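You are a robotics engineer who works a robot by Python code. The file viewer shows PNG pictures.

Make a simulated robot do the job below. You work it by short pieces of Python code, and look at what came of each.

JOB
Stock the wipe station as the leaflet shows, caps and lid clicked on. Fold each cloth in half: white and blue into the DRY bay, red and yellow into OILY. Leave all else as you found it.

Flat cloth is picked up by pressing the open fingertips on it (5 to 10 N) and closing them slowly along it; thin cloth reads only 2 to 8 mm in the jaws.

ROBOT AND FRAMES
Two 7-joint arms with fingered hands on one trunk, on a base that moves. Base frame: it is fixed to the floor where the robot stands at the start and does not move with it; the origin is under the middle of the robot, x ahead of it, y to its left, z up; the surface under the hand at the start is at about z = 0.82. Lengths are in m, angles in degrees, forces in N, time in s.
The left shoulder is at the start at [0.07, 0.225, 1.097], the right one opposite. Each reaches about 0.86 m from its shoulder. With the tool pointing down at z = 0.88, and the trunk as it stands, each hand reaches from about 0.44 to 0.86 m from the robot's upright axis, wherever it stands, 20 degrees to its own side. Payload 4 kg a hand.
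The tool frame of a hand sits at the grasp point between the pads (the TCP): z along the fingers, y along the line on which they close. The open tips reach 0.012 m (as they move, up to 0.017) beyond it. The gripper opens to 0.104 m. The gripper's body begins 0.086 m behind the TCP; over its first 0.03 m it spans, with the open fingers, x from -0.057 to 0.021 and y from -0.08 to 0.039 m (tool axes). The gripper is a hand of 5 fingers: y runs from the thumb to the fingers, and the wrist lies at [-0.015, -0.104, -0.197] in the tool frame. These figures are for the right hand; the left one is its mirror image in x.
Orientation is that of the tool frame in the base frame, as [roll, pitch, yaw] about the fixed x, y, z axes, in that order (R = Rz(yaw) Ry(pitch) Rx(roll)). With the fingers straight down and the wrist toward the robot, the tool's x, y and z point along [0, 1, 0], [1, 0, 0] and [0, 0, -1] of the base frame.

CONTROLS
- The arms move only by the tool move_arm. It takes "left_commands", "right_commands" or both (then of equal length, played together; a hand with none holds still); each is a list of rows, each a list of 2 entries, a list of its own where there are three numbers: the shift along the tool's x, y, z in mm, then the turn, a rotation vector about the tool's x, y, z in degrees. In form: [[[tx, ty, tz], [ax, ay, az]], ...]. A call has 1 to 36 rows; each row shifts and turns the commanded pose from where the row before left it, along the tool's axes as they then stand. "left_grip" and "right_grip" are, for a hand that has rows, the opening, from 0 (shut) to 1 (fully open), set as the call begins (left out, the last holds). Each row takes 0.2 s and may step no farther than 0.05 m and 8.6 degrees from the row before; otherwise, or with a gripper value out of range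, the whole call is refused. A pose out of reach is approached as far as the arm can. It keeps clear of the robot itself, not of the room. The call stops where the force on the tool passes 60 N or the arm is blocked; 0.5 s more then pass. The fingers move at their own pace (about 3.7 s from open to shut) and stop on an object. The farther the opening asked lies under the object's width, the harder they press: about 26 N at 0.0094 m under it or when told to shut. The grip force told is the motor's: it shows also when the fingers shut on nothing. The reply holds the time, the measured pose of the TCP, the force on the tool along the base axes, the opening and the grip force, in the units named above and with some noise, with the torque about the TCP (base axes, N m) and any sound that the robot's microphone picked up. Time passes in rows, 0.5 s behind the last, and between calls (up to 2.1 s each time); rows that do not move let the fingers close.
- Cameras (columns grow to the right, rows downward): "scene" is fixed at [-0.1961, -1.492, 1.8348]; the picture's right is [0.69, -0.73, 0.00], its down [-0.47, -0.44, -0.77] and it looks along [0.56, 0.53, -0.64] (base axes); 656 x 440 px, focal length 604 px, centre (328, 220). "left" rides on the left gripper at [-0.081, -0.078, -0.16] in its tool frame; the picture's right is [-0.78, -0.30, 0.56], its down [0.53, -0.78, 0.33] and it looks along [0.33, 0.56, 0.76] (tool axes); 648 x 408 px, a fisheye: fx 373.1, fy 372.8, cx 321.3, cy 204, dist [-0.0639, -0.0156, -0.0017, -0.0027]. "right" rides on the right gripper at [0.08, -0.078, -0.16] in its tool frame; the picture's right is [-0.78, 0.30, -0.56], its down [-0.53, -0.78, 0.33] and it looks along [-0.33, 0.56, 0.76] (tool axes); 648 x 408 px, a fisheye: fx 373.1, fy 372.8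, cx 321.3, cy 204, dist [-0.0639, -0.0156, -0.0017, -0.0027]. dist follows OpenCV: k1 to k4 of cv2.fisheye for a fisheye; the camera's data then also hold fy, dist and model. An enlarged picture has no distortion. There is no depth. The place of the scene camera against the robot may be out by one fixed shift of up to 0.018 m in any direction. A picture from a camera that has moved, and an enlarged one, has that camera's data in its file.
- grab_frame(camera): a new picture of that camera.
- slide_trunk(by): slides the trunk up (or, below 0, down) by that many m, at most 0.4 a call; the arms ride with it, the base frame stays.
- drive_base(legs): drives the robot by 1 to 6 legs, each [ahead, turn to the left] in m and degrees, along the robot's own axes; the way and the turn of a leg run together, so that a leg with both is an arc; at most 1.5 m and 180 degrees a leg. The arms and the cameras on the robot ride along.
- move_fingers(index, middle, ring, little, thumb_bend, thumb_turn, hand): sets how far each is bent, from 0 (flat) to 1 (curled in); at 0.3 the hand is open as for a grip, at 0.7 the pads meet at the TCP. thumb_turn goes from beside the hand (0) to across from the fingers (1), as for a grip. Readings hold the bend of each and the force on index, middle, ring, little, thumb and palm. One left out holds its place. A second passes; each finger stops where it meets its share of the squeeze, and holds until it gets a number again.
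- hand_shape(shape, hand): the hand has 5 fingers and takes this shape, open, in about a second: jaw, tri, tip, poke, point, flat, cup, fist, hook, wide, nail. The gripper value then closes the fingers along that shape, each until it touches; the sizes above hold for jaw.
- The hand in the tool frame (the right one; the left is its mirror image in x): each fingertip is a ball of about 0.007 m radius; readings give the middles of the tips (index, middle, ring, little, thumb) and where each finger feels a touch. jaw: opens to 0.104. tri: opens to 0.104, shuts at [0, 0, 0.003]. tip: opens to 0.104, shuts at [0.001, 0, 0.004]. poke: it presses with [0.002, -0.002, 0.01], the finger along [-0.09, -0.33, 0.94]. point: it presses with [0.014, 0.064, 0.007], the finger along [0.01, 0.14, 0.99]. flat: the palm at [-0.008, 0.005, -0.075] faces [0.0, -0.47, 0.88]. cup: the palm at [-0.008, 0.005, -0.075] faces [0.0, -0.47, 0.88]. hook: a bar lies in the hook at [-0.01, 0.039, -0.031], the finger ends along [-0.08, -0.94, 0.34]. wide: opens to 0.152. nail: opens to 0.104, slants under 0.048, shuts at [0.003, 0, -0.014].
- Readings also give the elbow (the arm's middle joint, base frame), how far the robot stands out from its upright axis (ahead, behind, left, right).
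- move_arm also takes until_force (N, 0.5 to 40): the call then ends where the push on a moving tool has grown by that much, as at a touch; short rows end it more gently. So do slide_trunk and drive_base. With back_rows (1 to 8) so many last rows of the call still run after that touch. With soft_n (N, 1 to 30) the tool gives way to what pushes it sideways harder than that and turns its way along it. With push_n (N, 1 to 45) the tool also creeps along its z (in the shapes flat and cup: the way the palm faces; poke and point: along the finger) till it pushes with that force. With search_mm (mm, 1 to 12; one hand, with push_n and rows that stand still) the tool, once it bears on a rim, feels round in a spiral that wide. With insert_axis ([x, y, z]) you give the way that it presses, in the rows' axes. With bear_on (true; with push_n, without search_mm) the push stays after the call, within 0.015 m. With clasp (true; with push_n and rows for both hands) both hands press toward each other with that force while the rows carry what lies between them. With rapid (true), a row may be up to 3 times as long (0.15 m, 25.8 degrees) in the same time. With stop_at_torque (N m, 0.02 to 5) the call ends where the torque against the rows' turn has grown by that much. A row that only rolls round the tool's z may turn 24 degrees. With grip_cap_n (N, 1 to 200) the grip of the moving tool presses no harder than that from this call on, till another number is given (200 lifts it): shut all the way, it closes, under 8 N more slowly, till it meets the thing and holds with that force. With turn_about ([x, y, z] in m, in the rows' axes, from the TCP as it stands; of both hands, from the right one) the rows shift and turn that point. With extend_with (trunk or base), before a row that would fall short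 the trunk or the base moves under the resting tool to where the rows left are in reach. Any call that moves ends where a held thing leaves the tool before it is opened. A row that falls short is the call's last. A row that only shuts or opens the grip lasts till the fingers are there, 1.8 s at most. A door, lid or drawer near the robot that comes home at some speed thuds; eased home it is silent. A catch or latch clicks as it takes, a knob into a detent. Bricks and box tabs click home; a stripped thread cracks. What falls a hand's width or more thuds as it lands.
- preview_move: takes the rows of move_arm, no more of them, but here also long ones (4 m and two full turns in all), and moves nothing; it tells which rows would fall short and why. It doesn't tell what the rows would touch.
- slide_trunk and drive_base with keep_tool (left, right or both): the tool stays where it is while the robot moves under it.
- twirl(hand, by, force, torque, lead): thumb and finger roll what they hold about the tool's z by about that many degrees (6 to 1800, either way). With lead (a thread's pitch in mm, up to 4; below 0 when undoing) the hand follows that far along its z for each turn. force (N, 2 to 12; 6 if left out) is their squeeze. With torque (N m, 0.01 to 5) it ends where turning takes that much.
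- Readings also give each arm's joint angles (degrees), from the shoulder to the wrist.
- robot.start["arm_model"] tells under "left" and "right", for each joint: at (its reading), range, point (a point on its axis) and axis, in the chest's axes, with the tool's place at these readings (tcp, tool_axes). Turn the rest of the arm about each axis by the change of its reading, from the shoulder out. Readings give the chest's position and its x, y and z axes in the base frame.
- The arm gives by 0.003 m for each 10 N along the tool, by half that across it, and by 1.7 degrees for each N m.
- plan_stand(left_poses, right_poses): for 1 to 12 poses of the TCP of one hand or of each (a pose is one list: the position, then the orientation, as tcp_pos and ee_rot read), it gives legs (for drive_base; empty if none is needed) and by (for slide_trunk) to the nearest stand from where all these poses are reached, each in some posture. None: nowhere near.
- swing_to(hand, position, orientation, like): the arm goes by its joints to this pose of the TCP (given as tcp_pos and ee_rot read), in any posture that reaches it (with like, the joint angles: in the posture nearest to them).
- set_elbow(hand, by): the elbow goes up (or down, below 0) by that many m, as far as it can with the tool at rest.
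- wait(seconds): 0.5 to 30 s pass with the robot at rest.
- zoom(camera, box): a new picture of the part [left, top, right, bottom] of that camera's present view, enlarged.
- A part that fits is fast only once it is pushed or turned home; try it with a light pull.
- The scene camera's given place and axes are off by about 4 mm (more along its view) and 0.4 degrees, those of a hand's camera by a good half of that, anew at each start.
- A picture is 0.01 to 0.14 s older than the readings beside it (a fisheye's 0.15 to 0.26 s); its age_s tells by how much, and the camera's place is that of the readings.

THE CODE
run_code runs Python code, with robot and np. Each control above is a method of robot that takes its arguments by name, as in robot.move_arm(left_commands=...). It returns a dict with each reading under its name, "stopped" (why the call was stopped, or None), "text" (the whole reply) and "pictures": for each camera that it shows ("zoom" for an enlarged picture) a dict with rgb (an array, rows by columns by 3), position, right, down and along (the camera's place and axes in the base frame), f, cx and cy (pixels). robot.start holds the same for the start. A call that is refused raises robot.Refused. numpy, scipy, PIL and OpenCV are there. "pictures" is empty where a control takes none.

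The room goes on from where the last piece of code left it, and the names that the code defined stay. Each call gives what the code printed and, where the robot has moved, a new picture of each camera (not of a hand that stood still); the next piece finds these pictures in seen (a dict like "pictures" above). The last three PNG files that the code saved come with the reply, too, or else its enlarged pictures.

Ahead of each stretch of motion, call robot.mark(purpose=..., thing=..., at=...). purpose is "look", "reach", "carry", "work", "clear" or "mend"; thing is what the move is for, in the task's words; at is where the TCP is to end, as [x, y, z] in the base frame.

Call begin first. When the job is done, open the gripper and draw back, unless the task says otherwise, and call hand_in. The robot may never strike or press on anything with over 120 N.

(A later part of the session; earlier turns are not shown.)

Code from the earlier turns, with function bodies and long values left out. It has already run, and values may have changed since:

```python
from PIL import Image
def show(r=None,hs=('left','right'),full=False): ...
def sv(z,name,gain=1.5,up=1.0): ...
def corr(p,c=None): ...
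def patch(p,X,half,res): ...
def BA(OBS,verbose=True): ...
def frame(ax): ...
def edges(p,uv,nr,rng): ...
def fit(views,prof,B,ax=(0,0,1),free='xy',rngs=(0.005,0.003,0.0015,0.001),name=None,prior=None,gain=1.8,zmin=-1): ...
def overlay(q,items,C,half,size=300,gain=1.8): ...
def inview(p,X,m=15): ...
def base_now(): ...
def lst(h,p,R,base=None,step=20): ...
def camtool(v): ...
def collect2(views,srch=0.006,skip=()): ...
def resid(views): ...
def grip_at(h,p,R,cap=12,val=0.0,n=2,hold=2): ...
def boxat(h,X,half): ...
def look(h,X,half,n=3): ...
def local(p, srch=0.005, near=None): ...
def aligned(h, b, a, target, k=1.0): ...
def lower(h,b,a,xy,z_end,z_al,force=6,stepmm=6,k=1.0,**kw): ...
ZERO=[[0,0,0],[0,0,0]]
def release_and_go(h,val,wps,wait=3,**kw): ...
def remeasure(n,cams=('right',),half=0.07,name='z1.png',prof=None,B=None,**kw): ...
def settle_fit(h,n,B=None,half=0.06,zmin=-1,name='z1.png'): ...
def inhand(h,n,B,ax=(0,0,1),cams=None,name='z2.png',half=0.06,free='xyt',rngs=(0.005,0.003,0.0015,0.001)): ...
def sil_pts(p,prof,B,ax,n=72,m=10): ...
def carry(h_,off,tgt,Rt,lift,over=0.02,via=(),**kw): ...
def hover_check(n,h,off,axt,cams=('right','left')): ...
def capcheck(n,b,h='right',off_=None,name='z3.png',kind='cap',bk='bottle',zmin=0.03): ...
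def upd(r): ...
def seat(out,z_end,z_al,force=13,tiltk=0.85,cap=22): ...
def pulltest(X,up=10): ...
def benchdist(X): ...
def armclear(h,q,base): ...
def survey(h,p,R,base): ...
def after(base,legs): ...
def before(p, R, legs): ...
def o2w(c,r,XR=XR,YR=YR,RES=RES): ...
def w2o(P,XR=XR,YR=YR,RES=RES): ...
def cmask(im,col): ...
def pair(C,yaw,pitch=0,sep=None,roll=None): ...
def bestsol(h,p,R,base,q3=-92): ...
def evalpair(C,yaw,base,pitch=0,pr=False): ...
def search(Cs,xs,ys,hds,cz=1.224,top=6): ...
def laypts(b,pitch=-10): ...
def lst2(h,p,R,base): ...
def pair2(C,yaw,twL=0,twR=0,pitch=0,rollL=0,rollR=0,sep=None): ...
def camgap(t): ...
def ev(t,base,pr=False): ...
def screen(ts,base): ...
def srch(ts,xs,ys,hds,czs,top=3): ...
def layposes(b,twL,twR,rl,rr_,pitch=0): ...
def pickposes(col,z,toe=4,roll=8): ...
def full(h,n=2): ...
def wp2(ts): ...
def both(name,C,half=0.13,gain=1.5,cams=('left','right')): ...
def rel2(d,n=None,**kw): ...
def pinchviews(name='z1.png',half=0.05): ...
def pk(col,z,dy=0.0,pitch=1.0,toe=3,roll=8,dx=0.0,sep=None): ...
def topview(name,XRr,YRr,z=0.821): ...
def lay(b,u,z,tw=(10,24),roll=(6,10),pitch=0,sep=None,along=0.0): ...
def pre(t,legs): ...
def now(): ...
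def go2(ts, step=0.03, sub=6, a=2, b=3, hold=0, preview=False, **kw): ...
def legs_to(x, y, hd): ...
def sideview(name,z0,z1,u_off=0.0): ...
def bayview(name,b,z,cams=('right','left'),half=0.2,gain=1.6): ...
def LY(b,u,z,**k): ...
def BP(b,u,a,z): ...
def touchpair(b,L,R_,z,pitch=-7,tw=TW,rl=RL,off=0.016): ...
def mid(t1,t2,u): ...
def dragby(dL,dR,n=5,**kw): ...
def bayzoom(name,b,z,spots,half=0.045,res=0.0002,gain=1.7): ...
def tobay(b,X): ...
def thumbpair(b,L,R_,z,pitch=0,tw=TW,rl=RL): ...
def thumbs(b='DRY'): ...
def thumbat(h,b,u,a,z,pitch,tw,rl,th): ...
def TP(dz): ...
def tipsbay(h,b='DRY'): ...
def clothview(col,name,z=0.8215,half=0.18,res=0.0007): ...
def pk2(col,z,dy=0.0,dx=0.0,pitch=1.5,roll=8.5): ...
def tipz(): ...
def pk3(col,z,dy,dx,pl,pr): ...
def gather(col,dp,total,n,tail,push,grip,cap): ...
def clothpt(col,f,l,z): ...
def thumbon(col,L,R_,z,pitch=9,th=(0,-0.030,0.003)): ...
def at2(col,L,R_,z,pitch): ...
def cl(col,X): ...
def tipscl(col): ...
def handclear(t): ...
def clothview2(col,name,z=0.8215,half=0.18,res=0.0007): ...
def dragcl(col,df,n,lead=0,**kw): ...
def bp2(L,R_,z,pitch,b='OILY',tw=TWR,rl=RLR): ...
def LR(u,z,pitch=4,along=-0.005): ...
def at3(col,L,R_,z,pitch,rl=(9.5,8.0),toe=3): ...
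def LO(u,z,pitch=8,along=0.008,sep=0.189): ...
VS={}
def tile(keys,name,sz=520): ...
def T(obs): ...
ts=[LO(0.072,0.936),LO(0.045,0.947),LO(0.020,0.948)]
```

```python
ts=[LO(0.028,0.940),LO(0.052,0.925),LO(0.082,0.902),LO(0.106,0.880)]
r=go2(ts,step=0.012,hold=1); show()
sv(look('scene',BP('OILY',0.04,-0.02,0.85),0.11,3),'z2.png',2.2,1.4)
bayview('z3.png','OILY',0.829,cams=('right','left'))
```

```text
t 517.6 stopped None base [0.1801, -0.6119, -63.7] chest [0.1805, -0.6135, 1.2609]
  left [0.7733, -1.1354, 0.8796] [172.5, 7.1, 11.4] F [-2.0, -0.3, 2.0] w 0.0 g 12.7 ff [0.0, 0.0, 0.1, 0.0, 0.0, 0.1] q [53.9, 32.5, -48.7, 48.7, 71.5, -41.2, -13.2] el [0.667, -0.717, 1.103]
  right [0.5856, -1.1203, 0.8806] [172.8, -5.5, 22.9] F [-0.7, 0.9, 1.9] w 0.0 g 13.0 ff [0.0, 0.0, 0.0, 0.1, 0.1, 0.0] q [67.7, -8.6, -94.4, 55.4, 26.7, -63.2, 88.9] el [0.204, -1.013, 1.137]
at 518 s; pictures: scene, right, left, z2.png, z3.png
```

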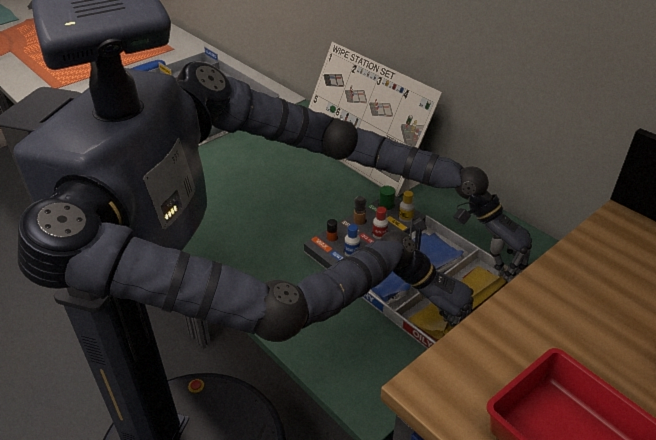

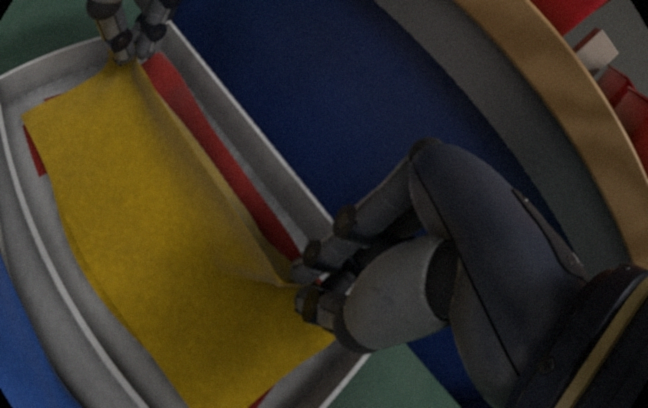

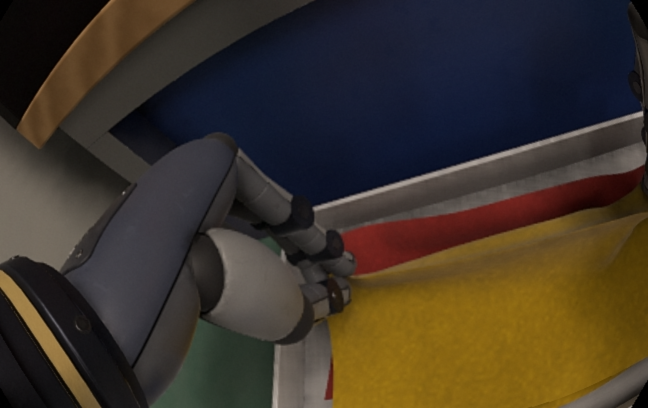

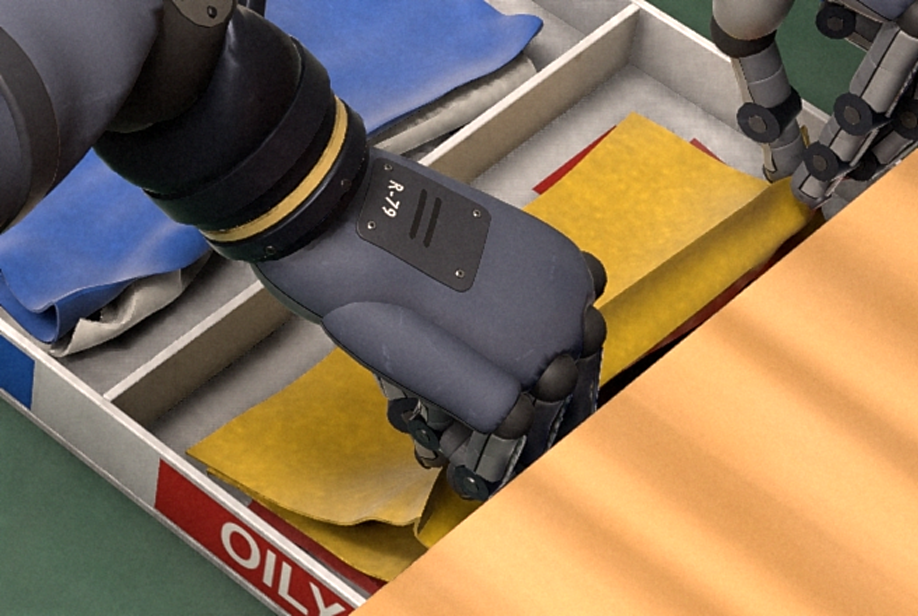

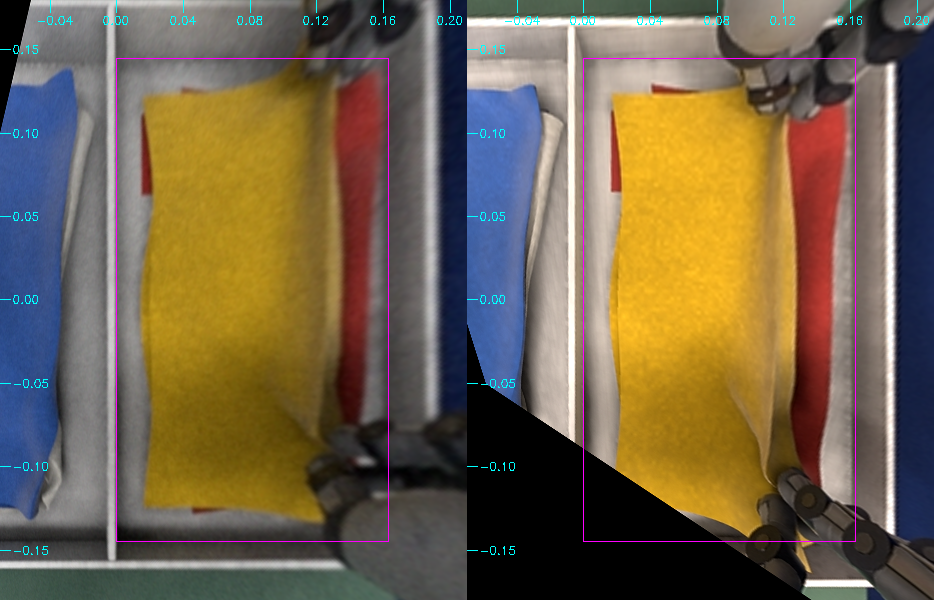

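```python
r=go2([LO(0.120,0.865),LO(0.126,0.854),LO(0.119,0.848)],step=0.009); show()
assert not r['stopped']
robot.mark(purpose='clear',thing='yellow cloth',at=[float(x) for x in LO(0.09,0.90,5)['left'][0]])
r=upd(robot.move_arm(left_commands=[ZERO]*2,right_commands=[ZERO]*2,left_grip=0.19,right_grip=0.19)); show()
r=go2([LO(0.119,0.876,8),LO(0.09,0.905,5)],step=0.02,hold=1); show()
bayview('z2.png','OILY',0.831,cams=('right','left'))
pinchviews(half=0.075)
sv(look('scene',BP('OILY',0.05,-0.02,0.84),0.12,3),'z3.png',2.2,1.4)
```

```text
t 519.5 stopped None base [0.1801, -0.6119, -63.7] chest [0.1804, -0.6132, 1.2608]
  left [0.7713, -1.1487, 0.8481] [172.5, 7.0, 11.4] F [-2.5, -0.7, 1.8] w 0.0 g 12.9 ff [0.1, 0.0, 0.0, 0.0, 0.0, 0.1] q [54.7, 26.4, -47.1, 37.3, 74.5, -38.1, -22.3] el [0.646, -0.745, 1.098]
  right [0.5835, -1.1326, 0.8483] [172.8, -5.5, 22.9] F [0.5, -1.8, 1.1] w 0.0 g 12.7 ff [0.0, 0.1, 0.1, 0.0, 0.0, 0.0] q [63.3, -10.1, -92.0, 48.2, 22.7, -58.1, 86.5] el [0.207, -0.998, 1.116]
t 520.9 stopped None base [0.1801, -0.6119, -63.7] chest [0.1804, -0.6134, 1.2608]
  left [0.7718, -1.149, 0.8478] [172.4, 7.3, 11.1] F [0.2, -1.6, 1.9] w 0.0203 g 0.2 ff [0.0, 0.1, 0.1, 0.0, 0.0, 0.0] q [54.9, 26.2, -46.7, 36.5, 75.3, -38.2, -23.6] el [0.645, -0.746, 1.098]
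  right [0.5829, -1.133, 0.8479] [172.8, -5.5, 23.0] F [-1.3, -1.3, 0.9] w 0.0207 g 0.1 ff [0.1, 0.1, 0.0, 0.0, 0.0, 0.0] q [63.3, -10.0, -92.1, 48.3, 22.7, -58.2, 86.5] el [0.206, -0.999, 1.116]
t 522.6 stopped None base [0.1801, -0.6119, -63.7] chest [0.1804, -0.6134, 1.2608]
  left [0.7744, -1.1199, 0.9051] [175.2, 6.5, 11.7] F [-0.4, -0.5, 0.3] w 0.0199 g 0.0 ff [0.0, 0.1, 0.0, 0.0, 0.1, 0.1] q [55.6, 36.8, -51.4, 55.4, 70.0, -46.0, -6.9] el [0.682, -0.702, 1.116]
  right [0.5864, -1.1036, 0.9053] [175.3, -6.5, 23.1] F [-1.0, -1.6, 0.1] w 0.0207 g 0.0 ff [0.0, 0.0, 0.0, 0.0, 0.1, 0.1] q [67.0, -7.3, -87.9, 60.5, 26.8, -68.2, 85.1] el [0.198, -1.016, 1.135]
at 523 s; pictures: scene, right, left, z2.png, z1.png, z3.png
```

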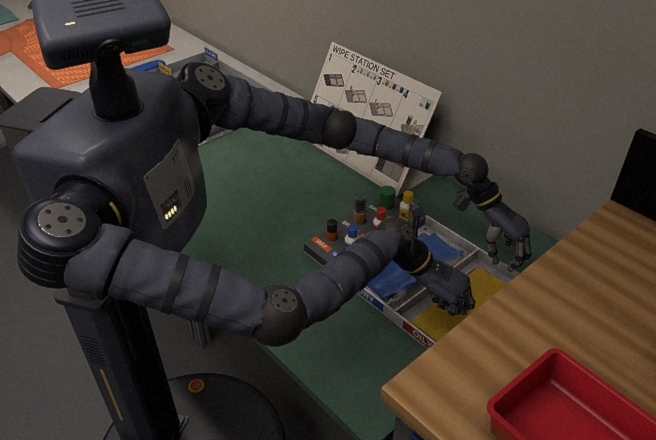

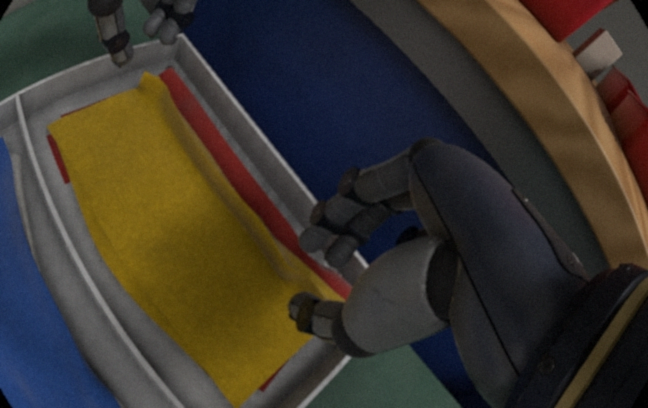

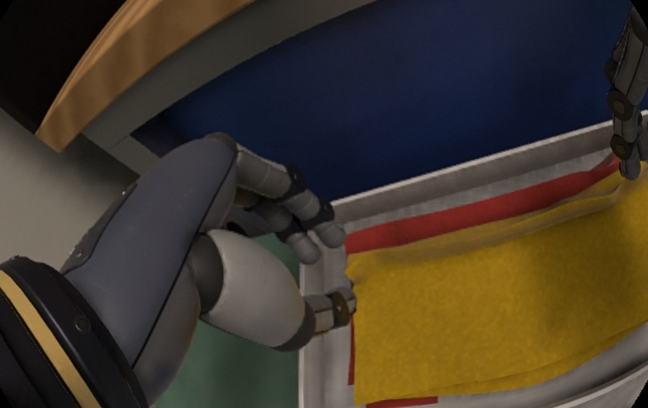

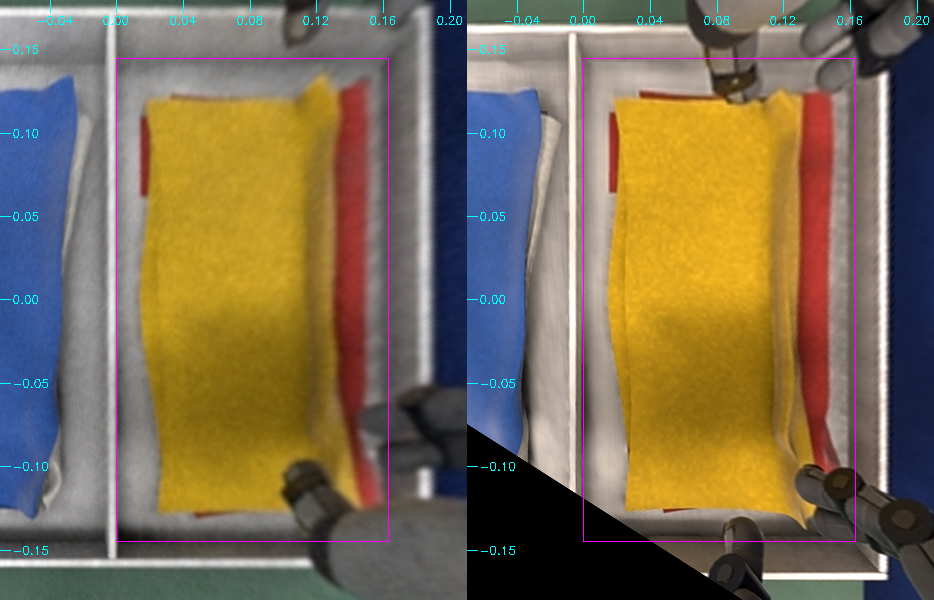

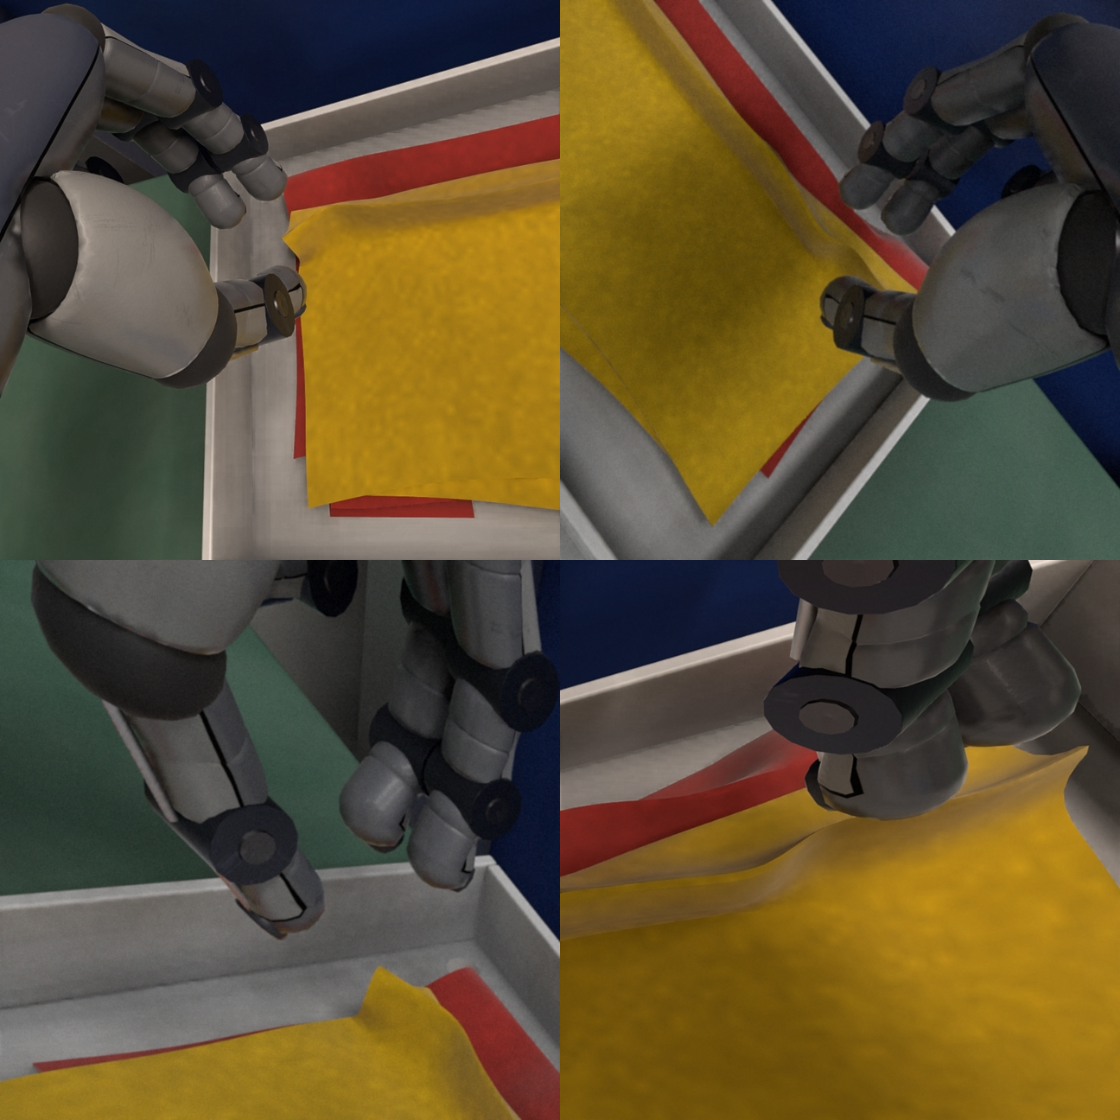

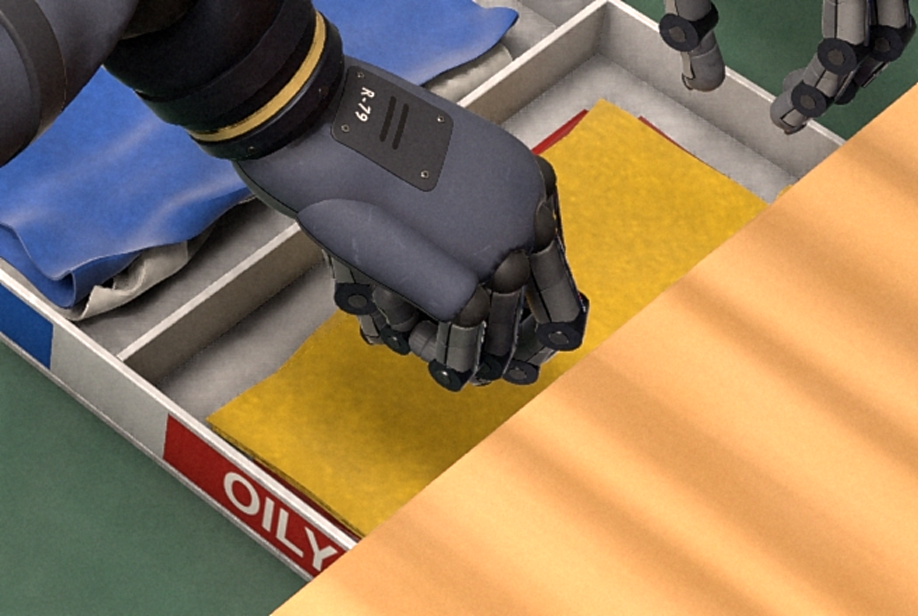

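```python
XL=BP('OILY',0.12,0.115,0.84); XR=BP('OILY',0.125,-0.11,0.84)
VS['rL']=corr(look('right',XL,0.035,3)); VS['lL']=corr(look('left',XL,0.035,3)); VS['lR']=corr(look('left',XR,0.04,3))
tile(['rL','lL','lR'],'z1.png')
bayview('z2.png','DRY',0.832,cams=('right','scene'))
```

```text
at 523 s; pictures: z1.png, z2.png
```

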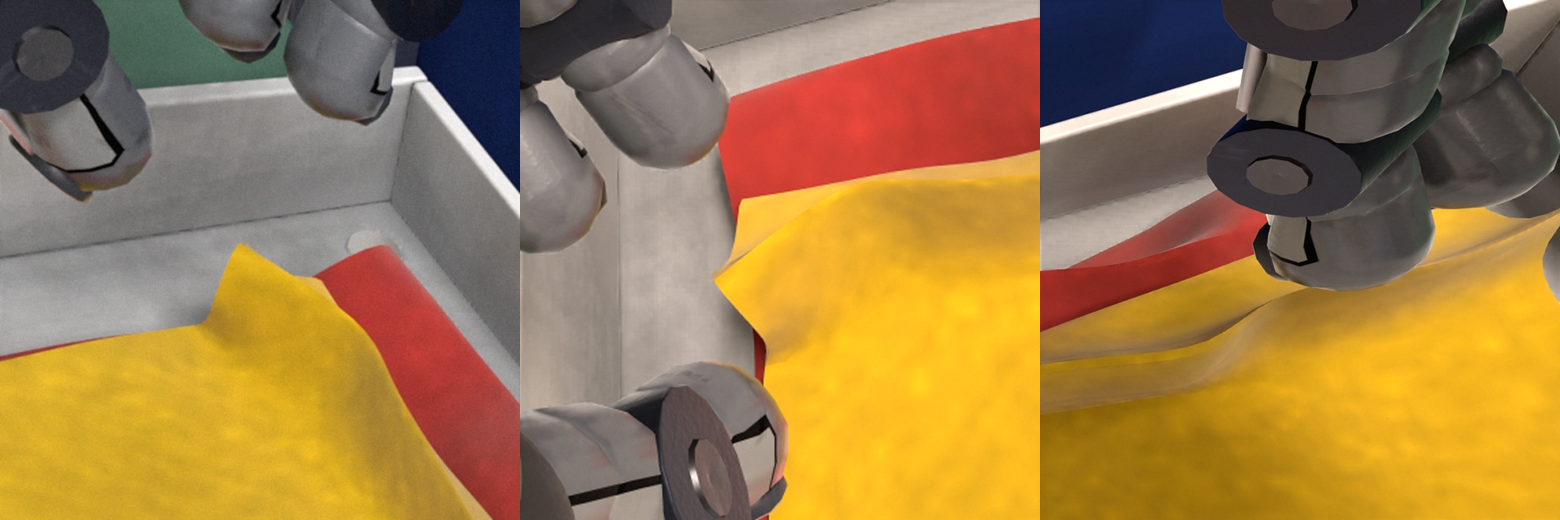

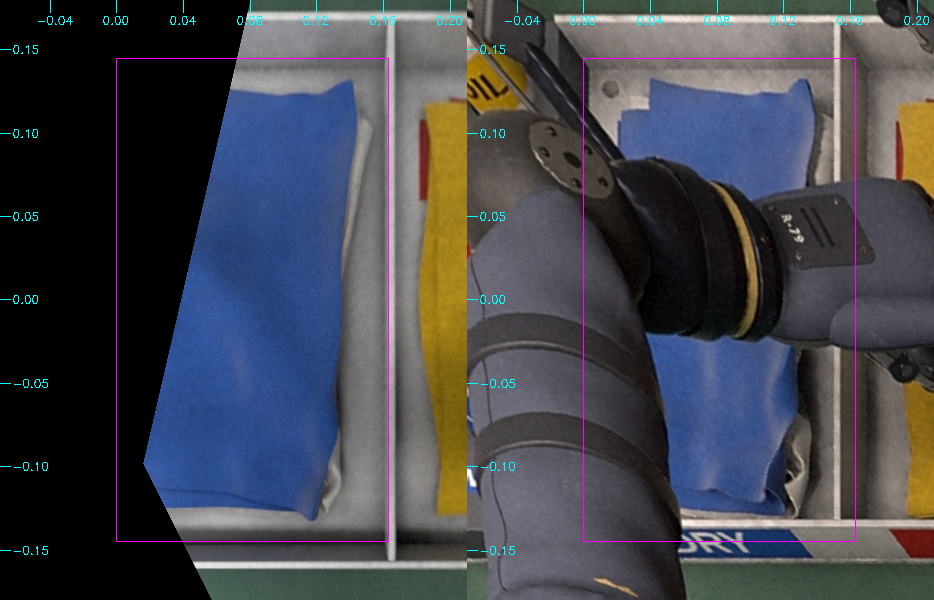

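```python
print('crest',T({'rL':(240,243),'lL':(715,277)}),'fold end',T({'rL':(318,278),'lL':(742,199)}),'foot',T({'rL':(207,321),'lL':(765,345)}),'red fold',T({'rL':(385,245),'lL':(730,97)}))
ts=[LO(0.04,0.96,4),LO(-0.03,1.05,2,along=-0.05,sep=0.22),LO(-0.08,1.09,0,along=-0.12,sep=0.26)]
for t in ts: print(handclear(t),round(camgap(t),3)); ev(t,base_now(),True)
go2(ts,preview=True)
```

```text
crest (array([0.111, 0.117, 0.853]), [0.0003, 0.0003]) fold end (array([0.127, 0.119, 0.839]), [0.0003, 0.0003]) foot (array([0.107, 0.119, 0.833]), [0.0004, 0.0004]) red fold (array([0.139, 0.116, 0.848]), [0.001, 0.001])
[0.106, 0.09] 0.094
    left D=0.541 [  84.   53. -102.   72.   95.  -32.    5.] m45 elbow [ 0.73 -0.66  1.24] [0.533, 0.237, 0.137]
    right D=0.545 [ 78.  -8. -96.  71.  39. -75.  95.] m14 elbow [ 0.21 -1.03  1.19] [0.157, 0.16, 0.119]
[0.179, 0.162] 0.122
    left D=0.457 [ 103.   67. -110.   96.   87.  -43.   19.] m37 elbow [ 0.74 -0.57  1.29] [0.596, 0.335, 0.219]
    right D=0.448 [ 94.  -2. -97.  99.  53. -86. 111.] m21 elbow [ 0.18 -1.06  1.28] [0.215, 0.219, 0.203]
[0.237, 0.219] 0.16
    left D=0.391 [ 118.   74. -118.  112.   85.  -51.   28.] m28 elbow [ 0.74 -0.53  1.3 ] [0.596, 0.395, 0.278]
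    right D=0.353 [103.   4. -95. 121.  63. -93. 124.] m22 elbow [ 0.15 -1.07  1.33] [0.264, 0.267, 0.263]
14 rows every row is in reach
at 523 s; pictures: scene
```

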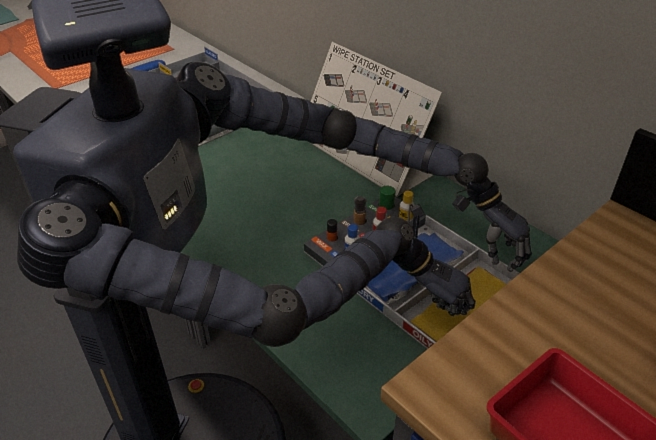

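```python
robot.mark(purpose='clear',thing='wipe station',at=[float(x) for x in ts[-1]['left'][0]])
r=go2(ts,step=0.025,hold=1,left_grip=1.0,right_grip=1.0); show()
bayview('z1.png','DRY',0.835,cams=('right','left'))
bayview('z2.png','OILY',0.833,cams=('right','left'))
sv(look('scene',BP('DRY',0.07,0.0,0.85),0.22,3),'z3.png',2.0,1.4)
```

```text
t 526.4 stopped None base [0.1801, -0.6119, -63.7] chest [0.1806, -0.6134, 1.2616]
  left [0.6974, -0.9433, 1.0907] [-180.0, 4.9, 12.1] F [0.0, -1.0, 1.6] w 0.1037 g 0.0 ff [0.0, 0.0, 0.0, 0.0, 0.1, 0.0] q [56.2, 71.2, -45.3, 111.9, 75.0, -69.2, 23.8] el [0.736, -0.536, 1.207]
  right [0.4381, -0.9214, 1.0904] [179.9, -9.1, 21.8] F [0.3, -1.0, 1.0] w 0.0983 g 0.1 ff [0.0, 0.0, 0.1, 0.1, 0.1, 0.0] q [93.5, 4.5, -88.4, 120.4, 57.4, -101.3, 119.9] el [0.151, -1.074, 1.282]
at 526 s; pictures: scene, right, left, z1.png, z2.png, z3.png
```

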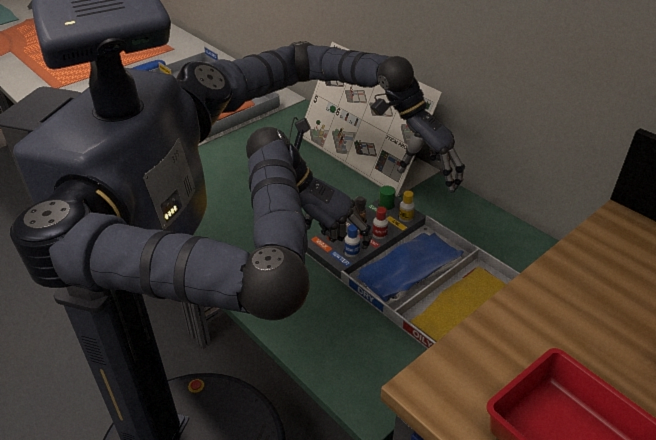

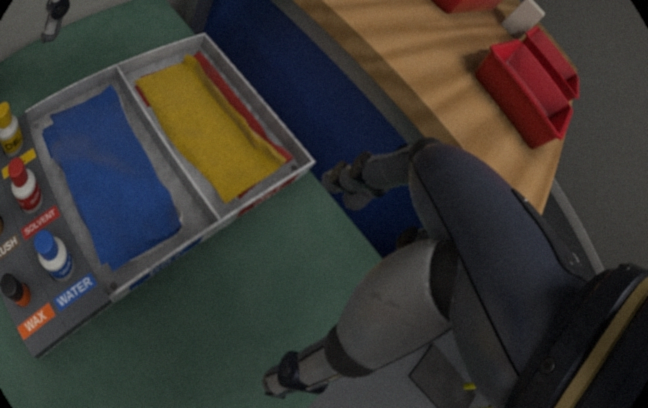

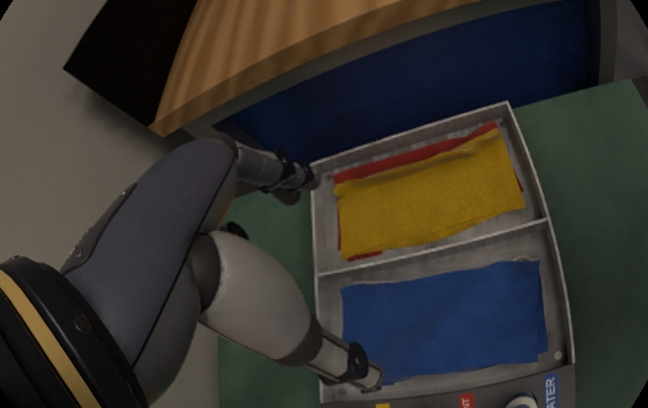

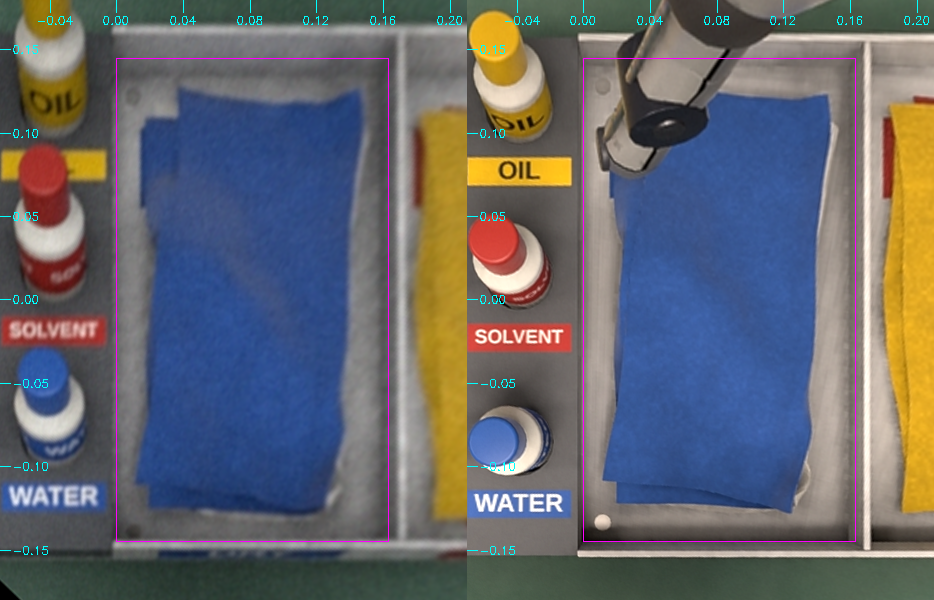

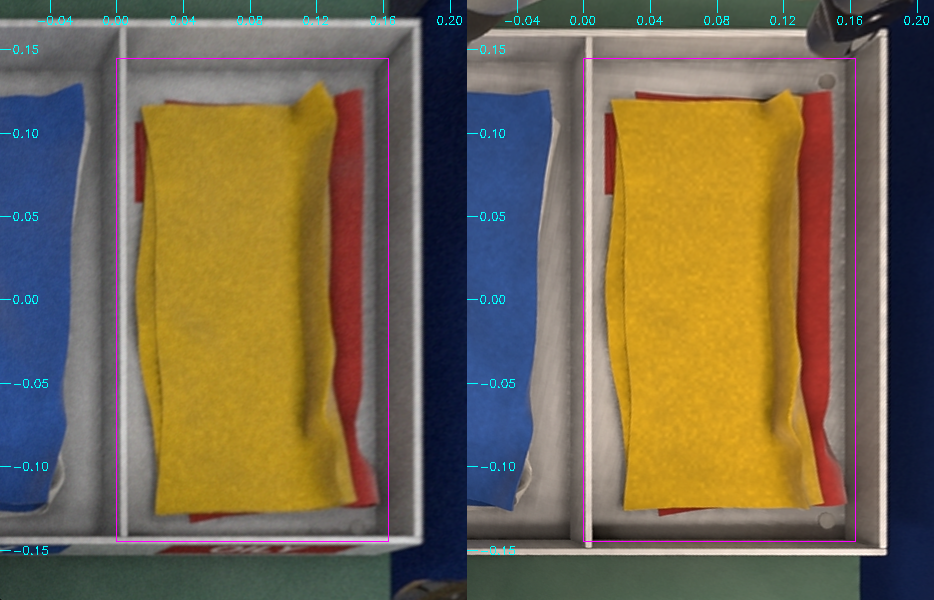

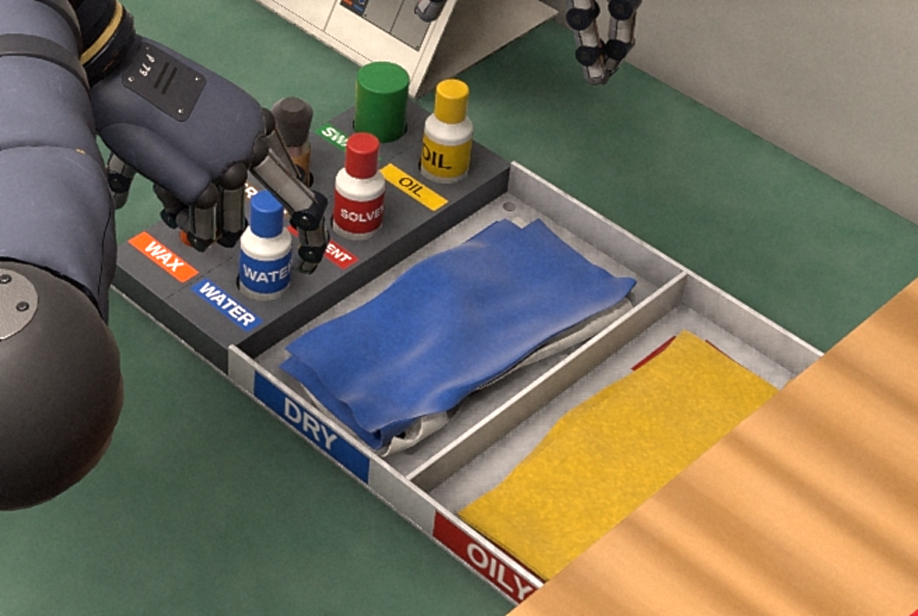

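```python
g=robot.grab_frame(camera='scene')['pictures']['scene']['rgb']; s0=robot.start['pictures']['scene']['rgb']
Image.fromarray(np.clip(np.hstack([s0,g])*1.5,0,255).astype(np.uint8)).save('z1.png')
X=BP('DRY',0.03,0.11,0.832)
VS['s']=corr(look('scene',X,0.04,3)); VS['r']=corr(look('right',X,0.04,3)); VS['l']=corr(look('left',X,0.04,3))
tile(['s','r','l'],'z2.png')
sv(look('right',BP('DRY',-0.06,-0.02,0.88),0.13,3),'z3.png',2.0,1.4)
```

```text
at 526 s; pictures: z1.png, z2.png, z3.png
```

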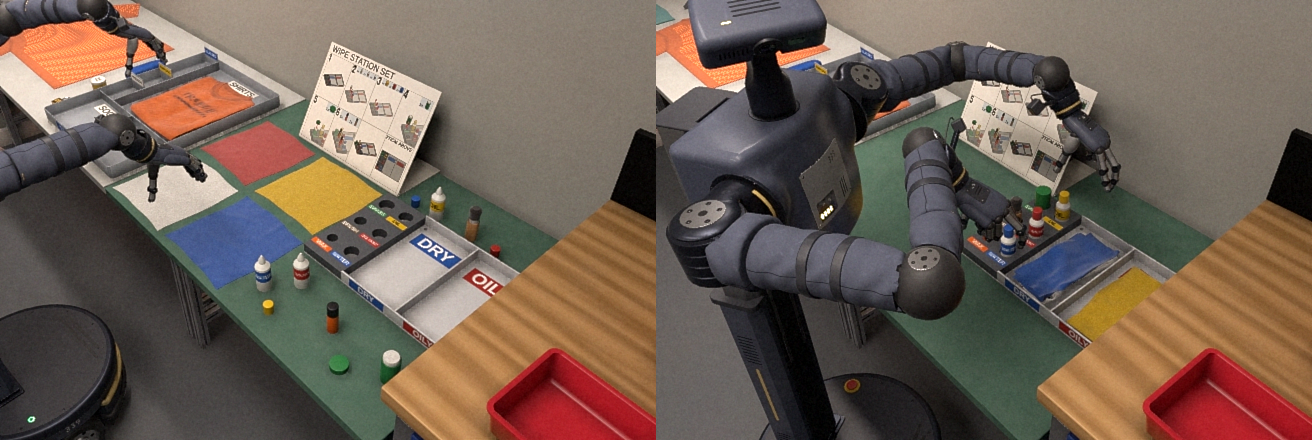

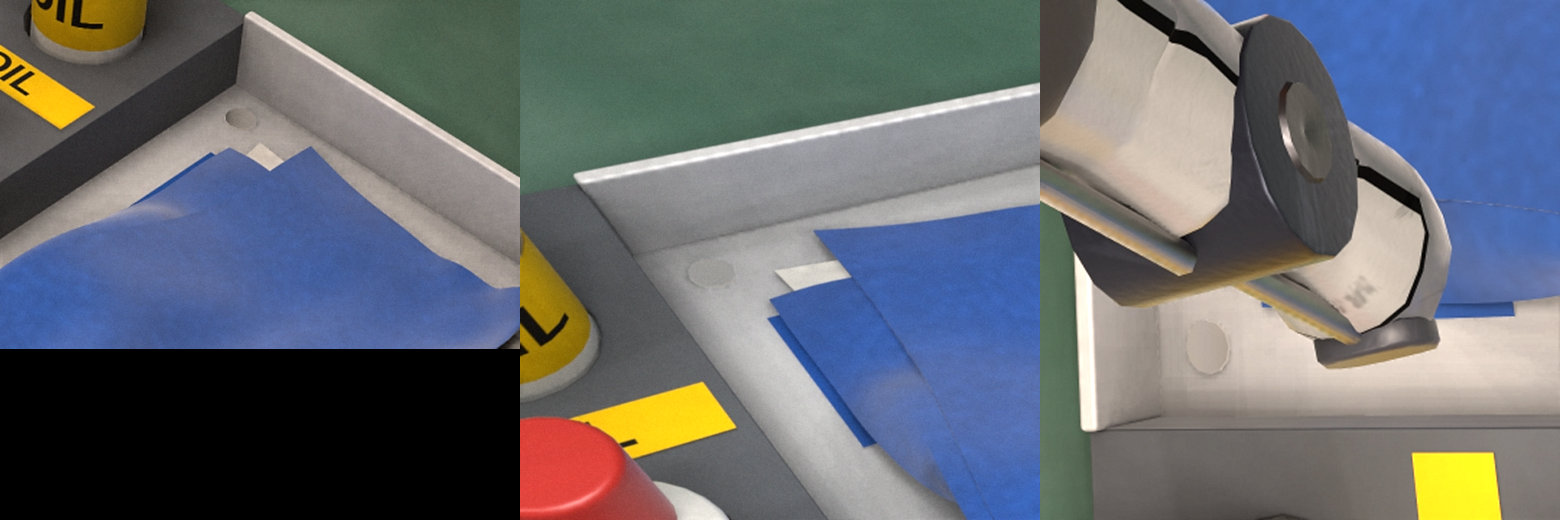

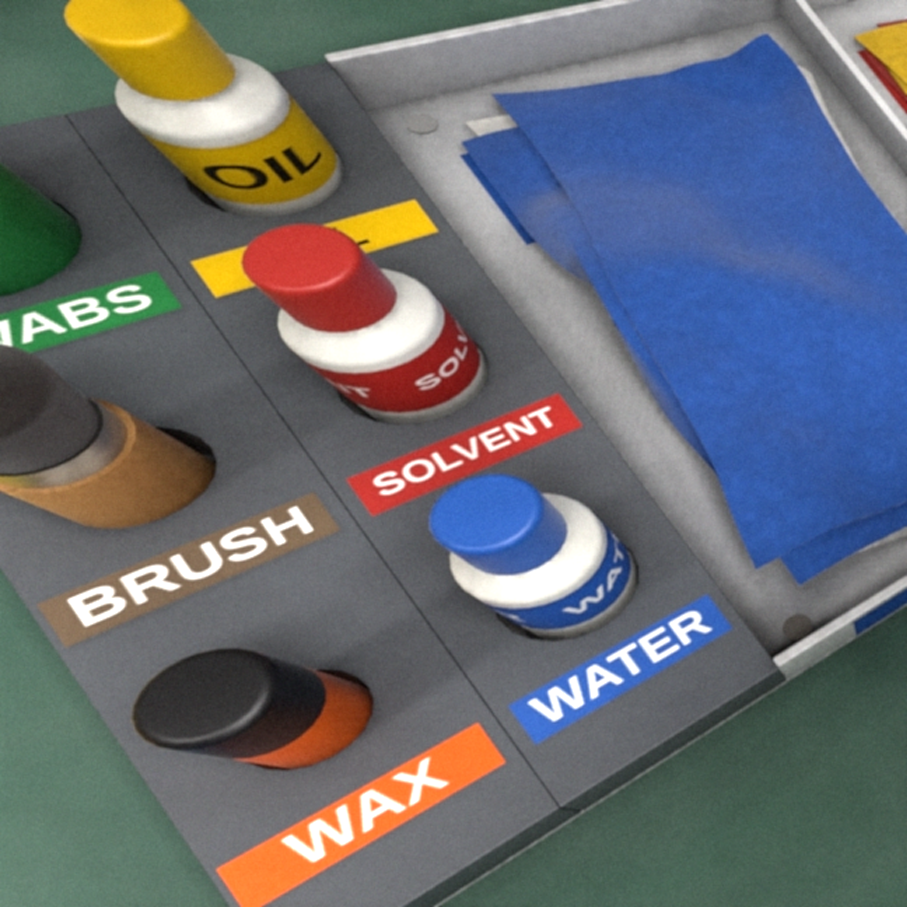

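```python
a=T({'s':(311,147),'r':(814,230)}); b=T({'s':(230,148),'r':(770,299)}); print(a,b,np.linalg.norm(a[0]-b[0]))
```

```text
(array([-0.131,  0.139,  0.827]), [0.0007, 0.0007]) (array([-0.15 ,  0.122,  0.824]), [0.0009, 0.0009]) 0.025670995305986873
at 526 s; pictures: none, as the robot has not moved
```

Request:
hand_in()

```text
Handed in.
```

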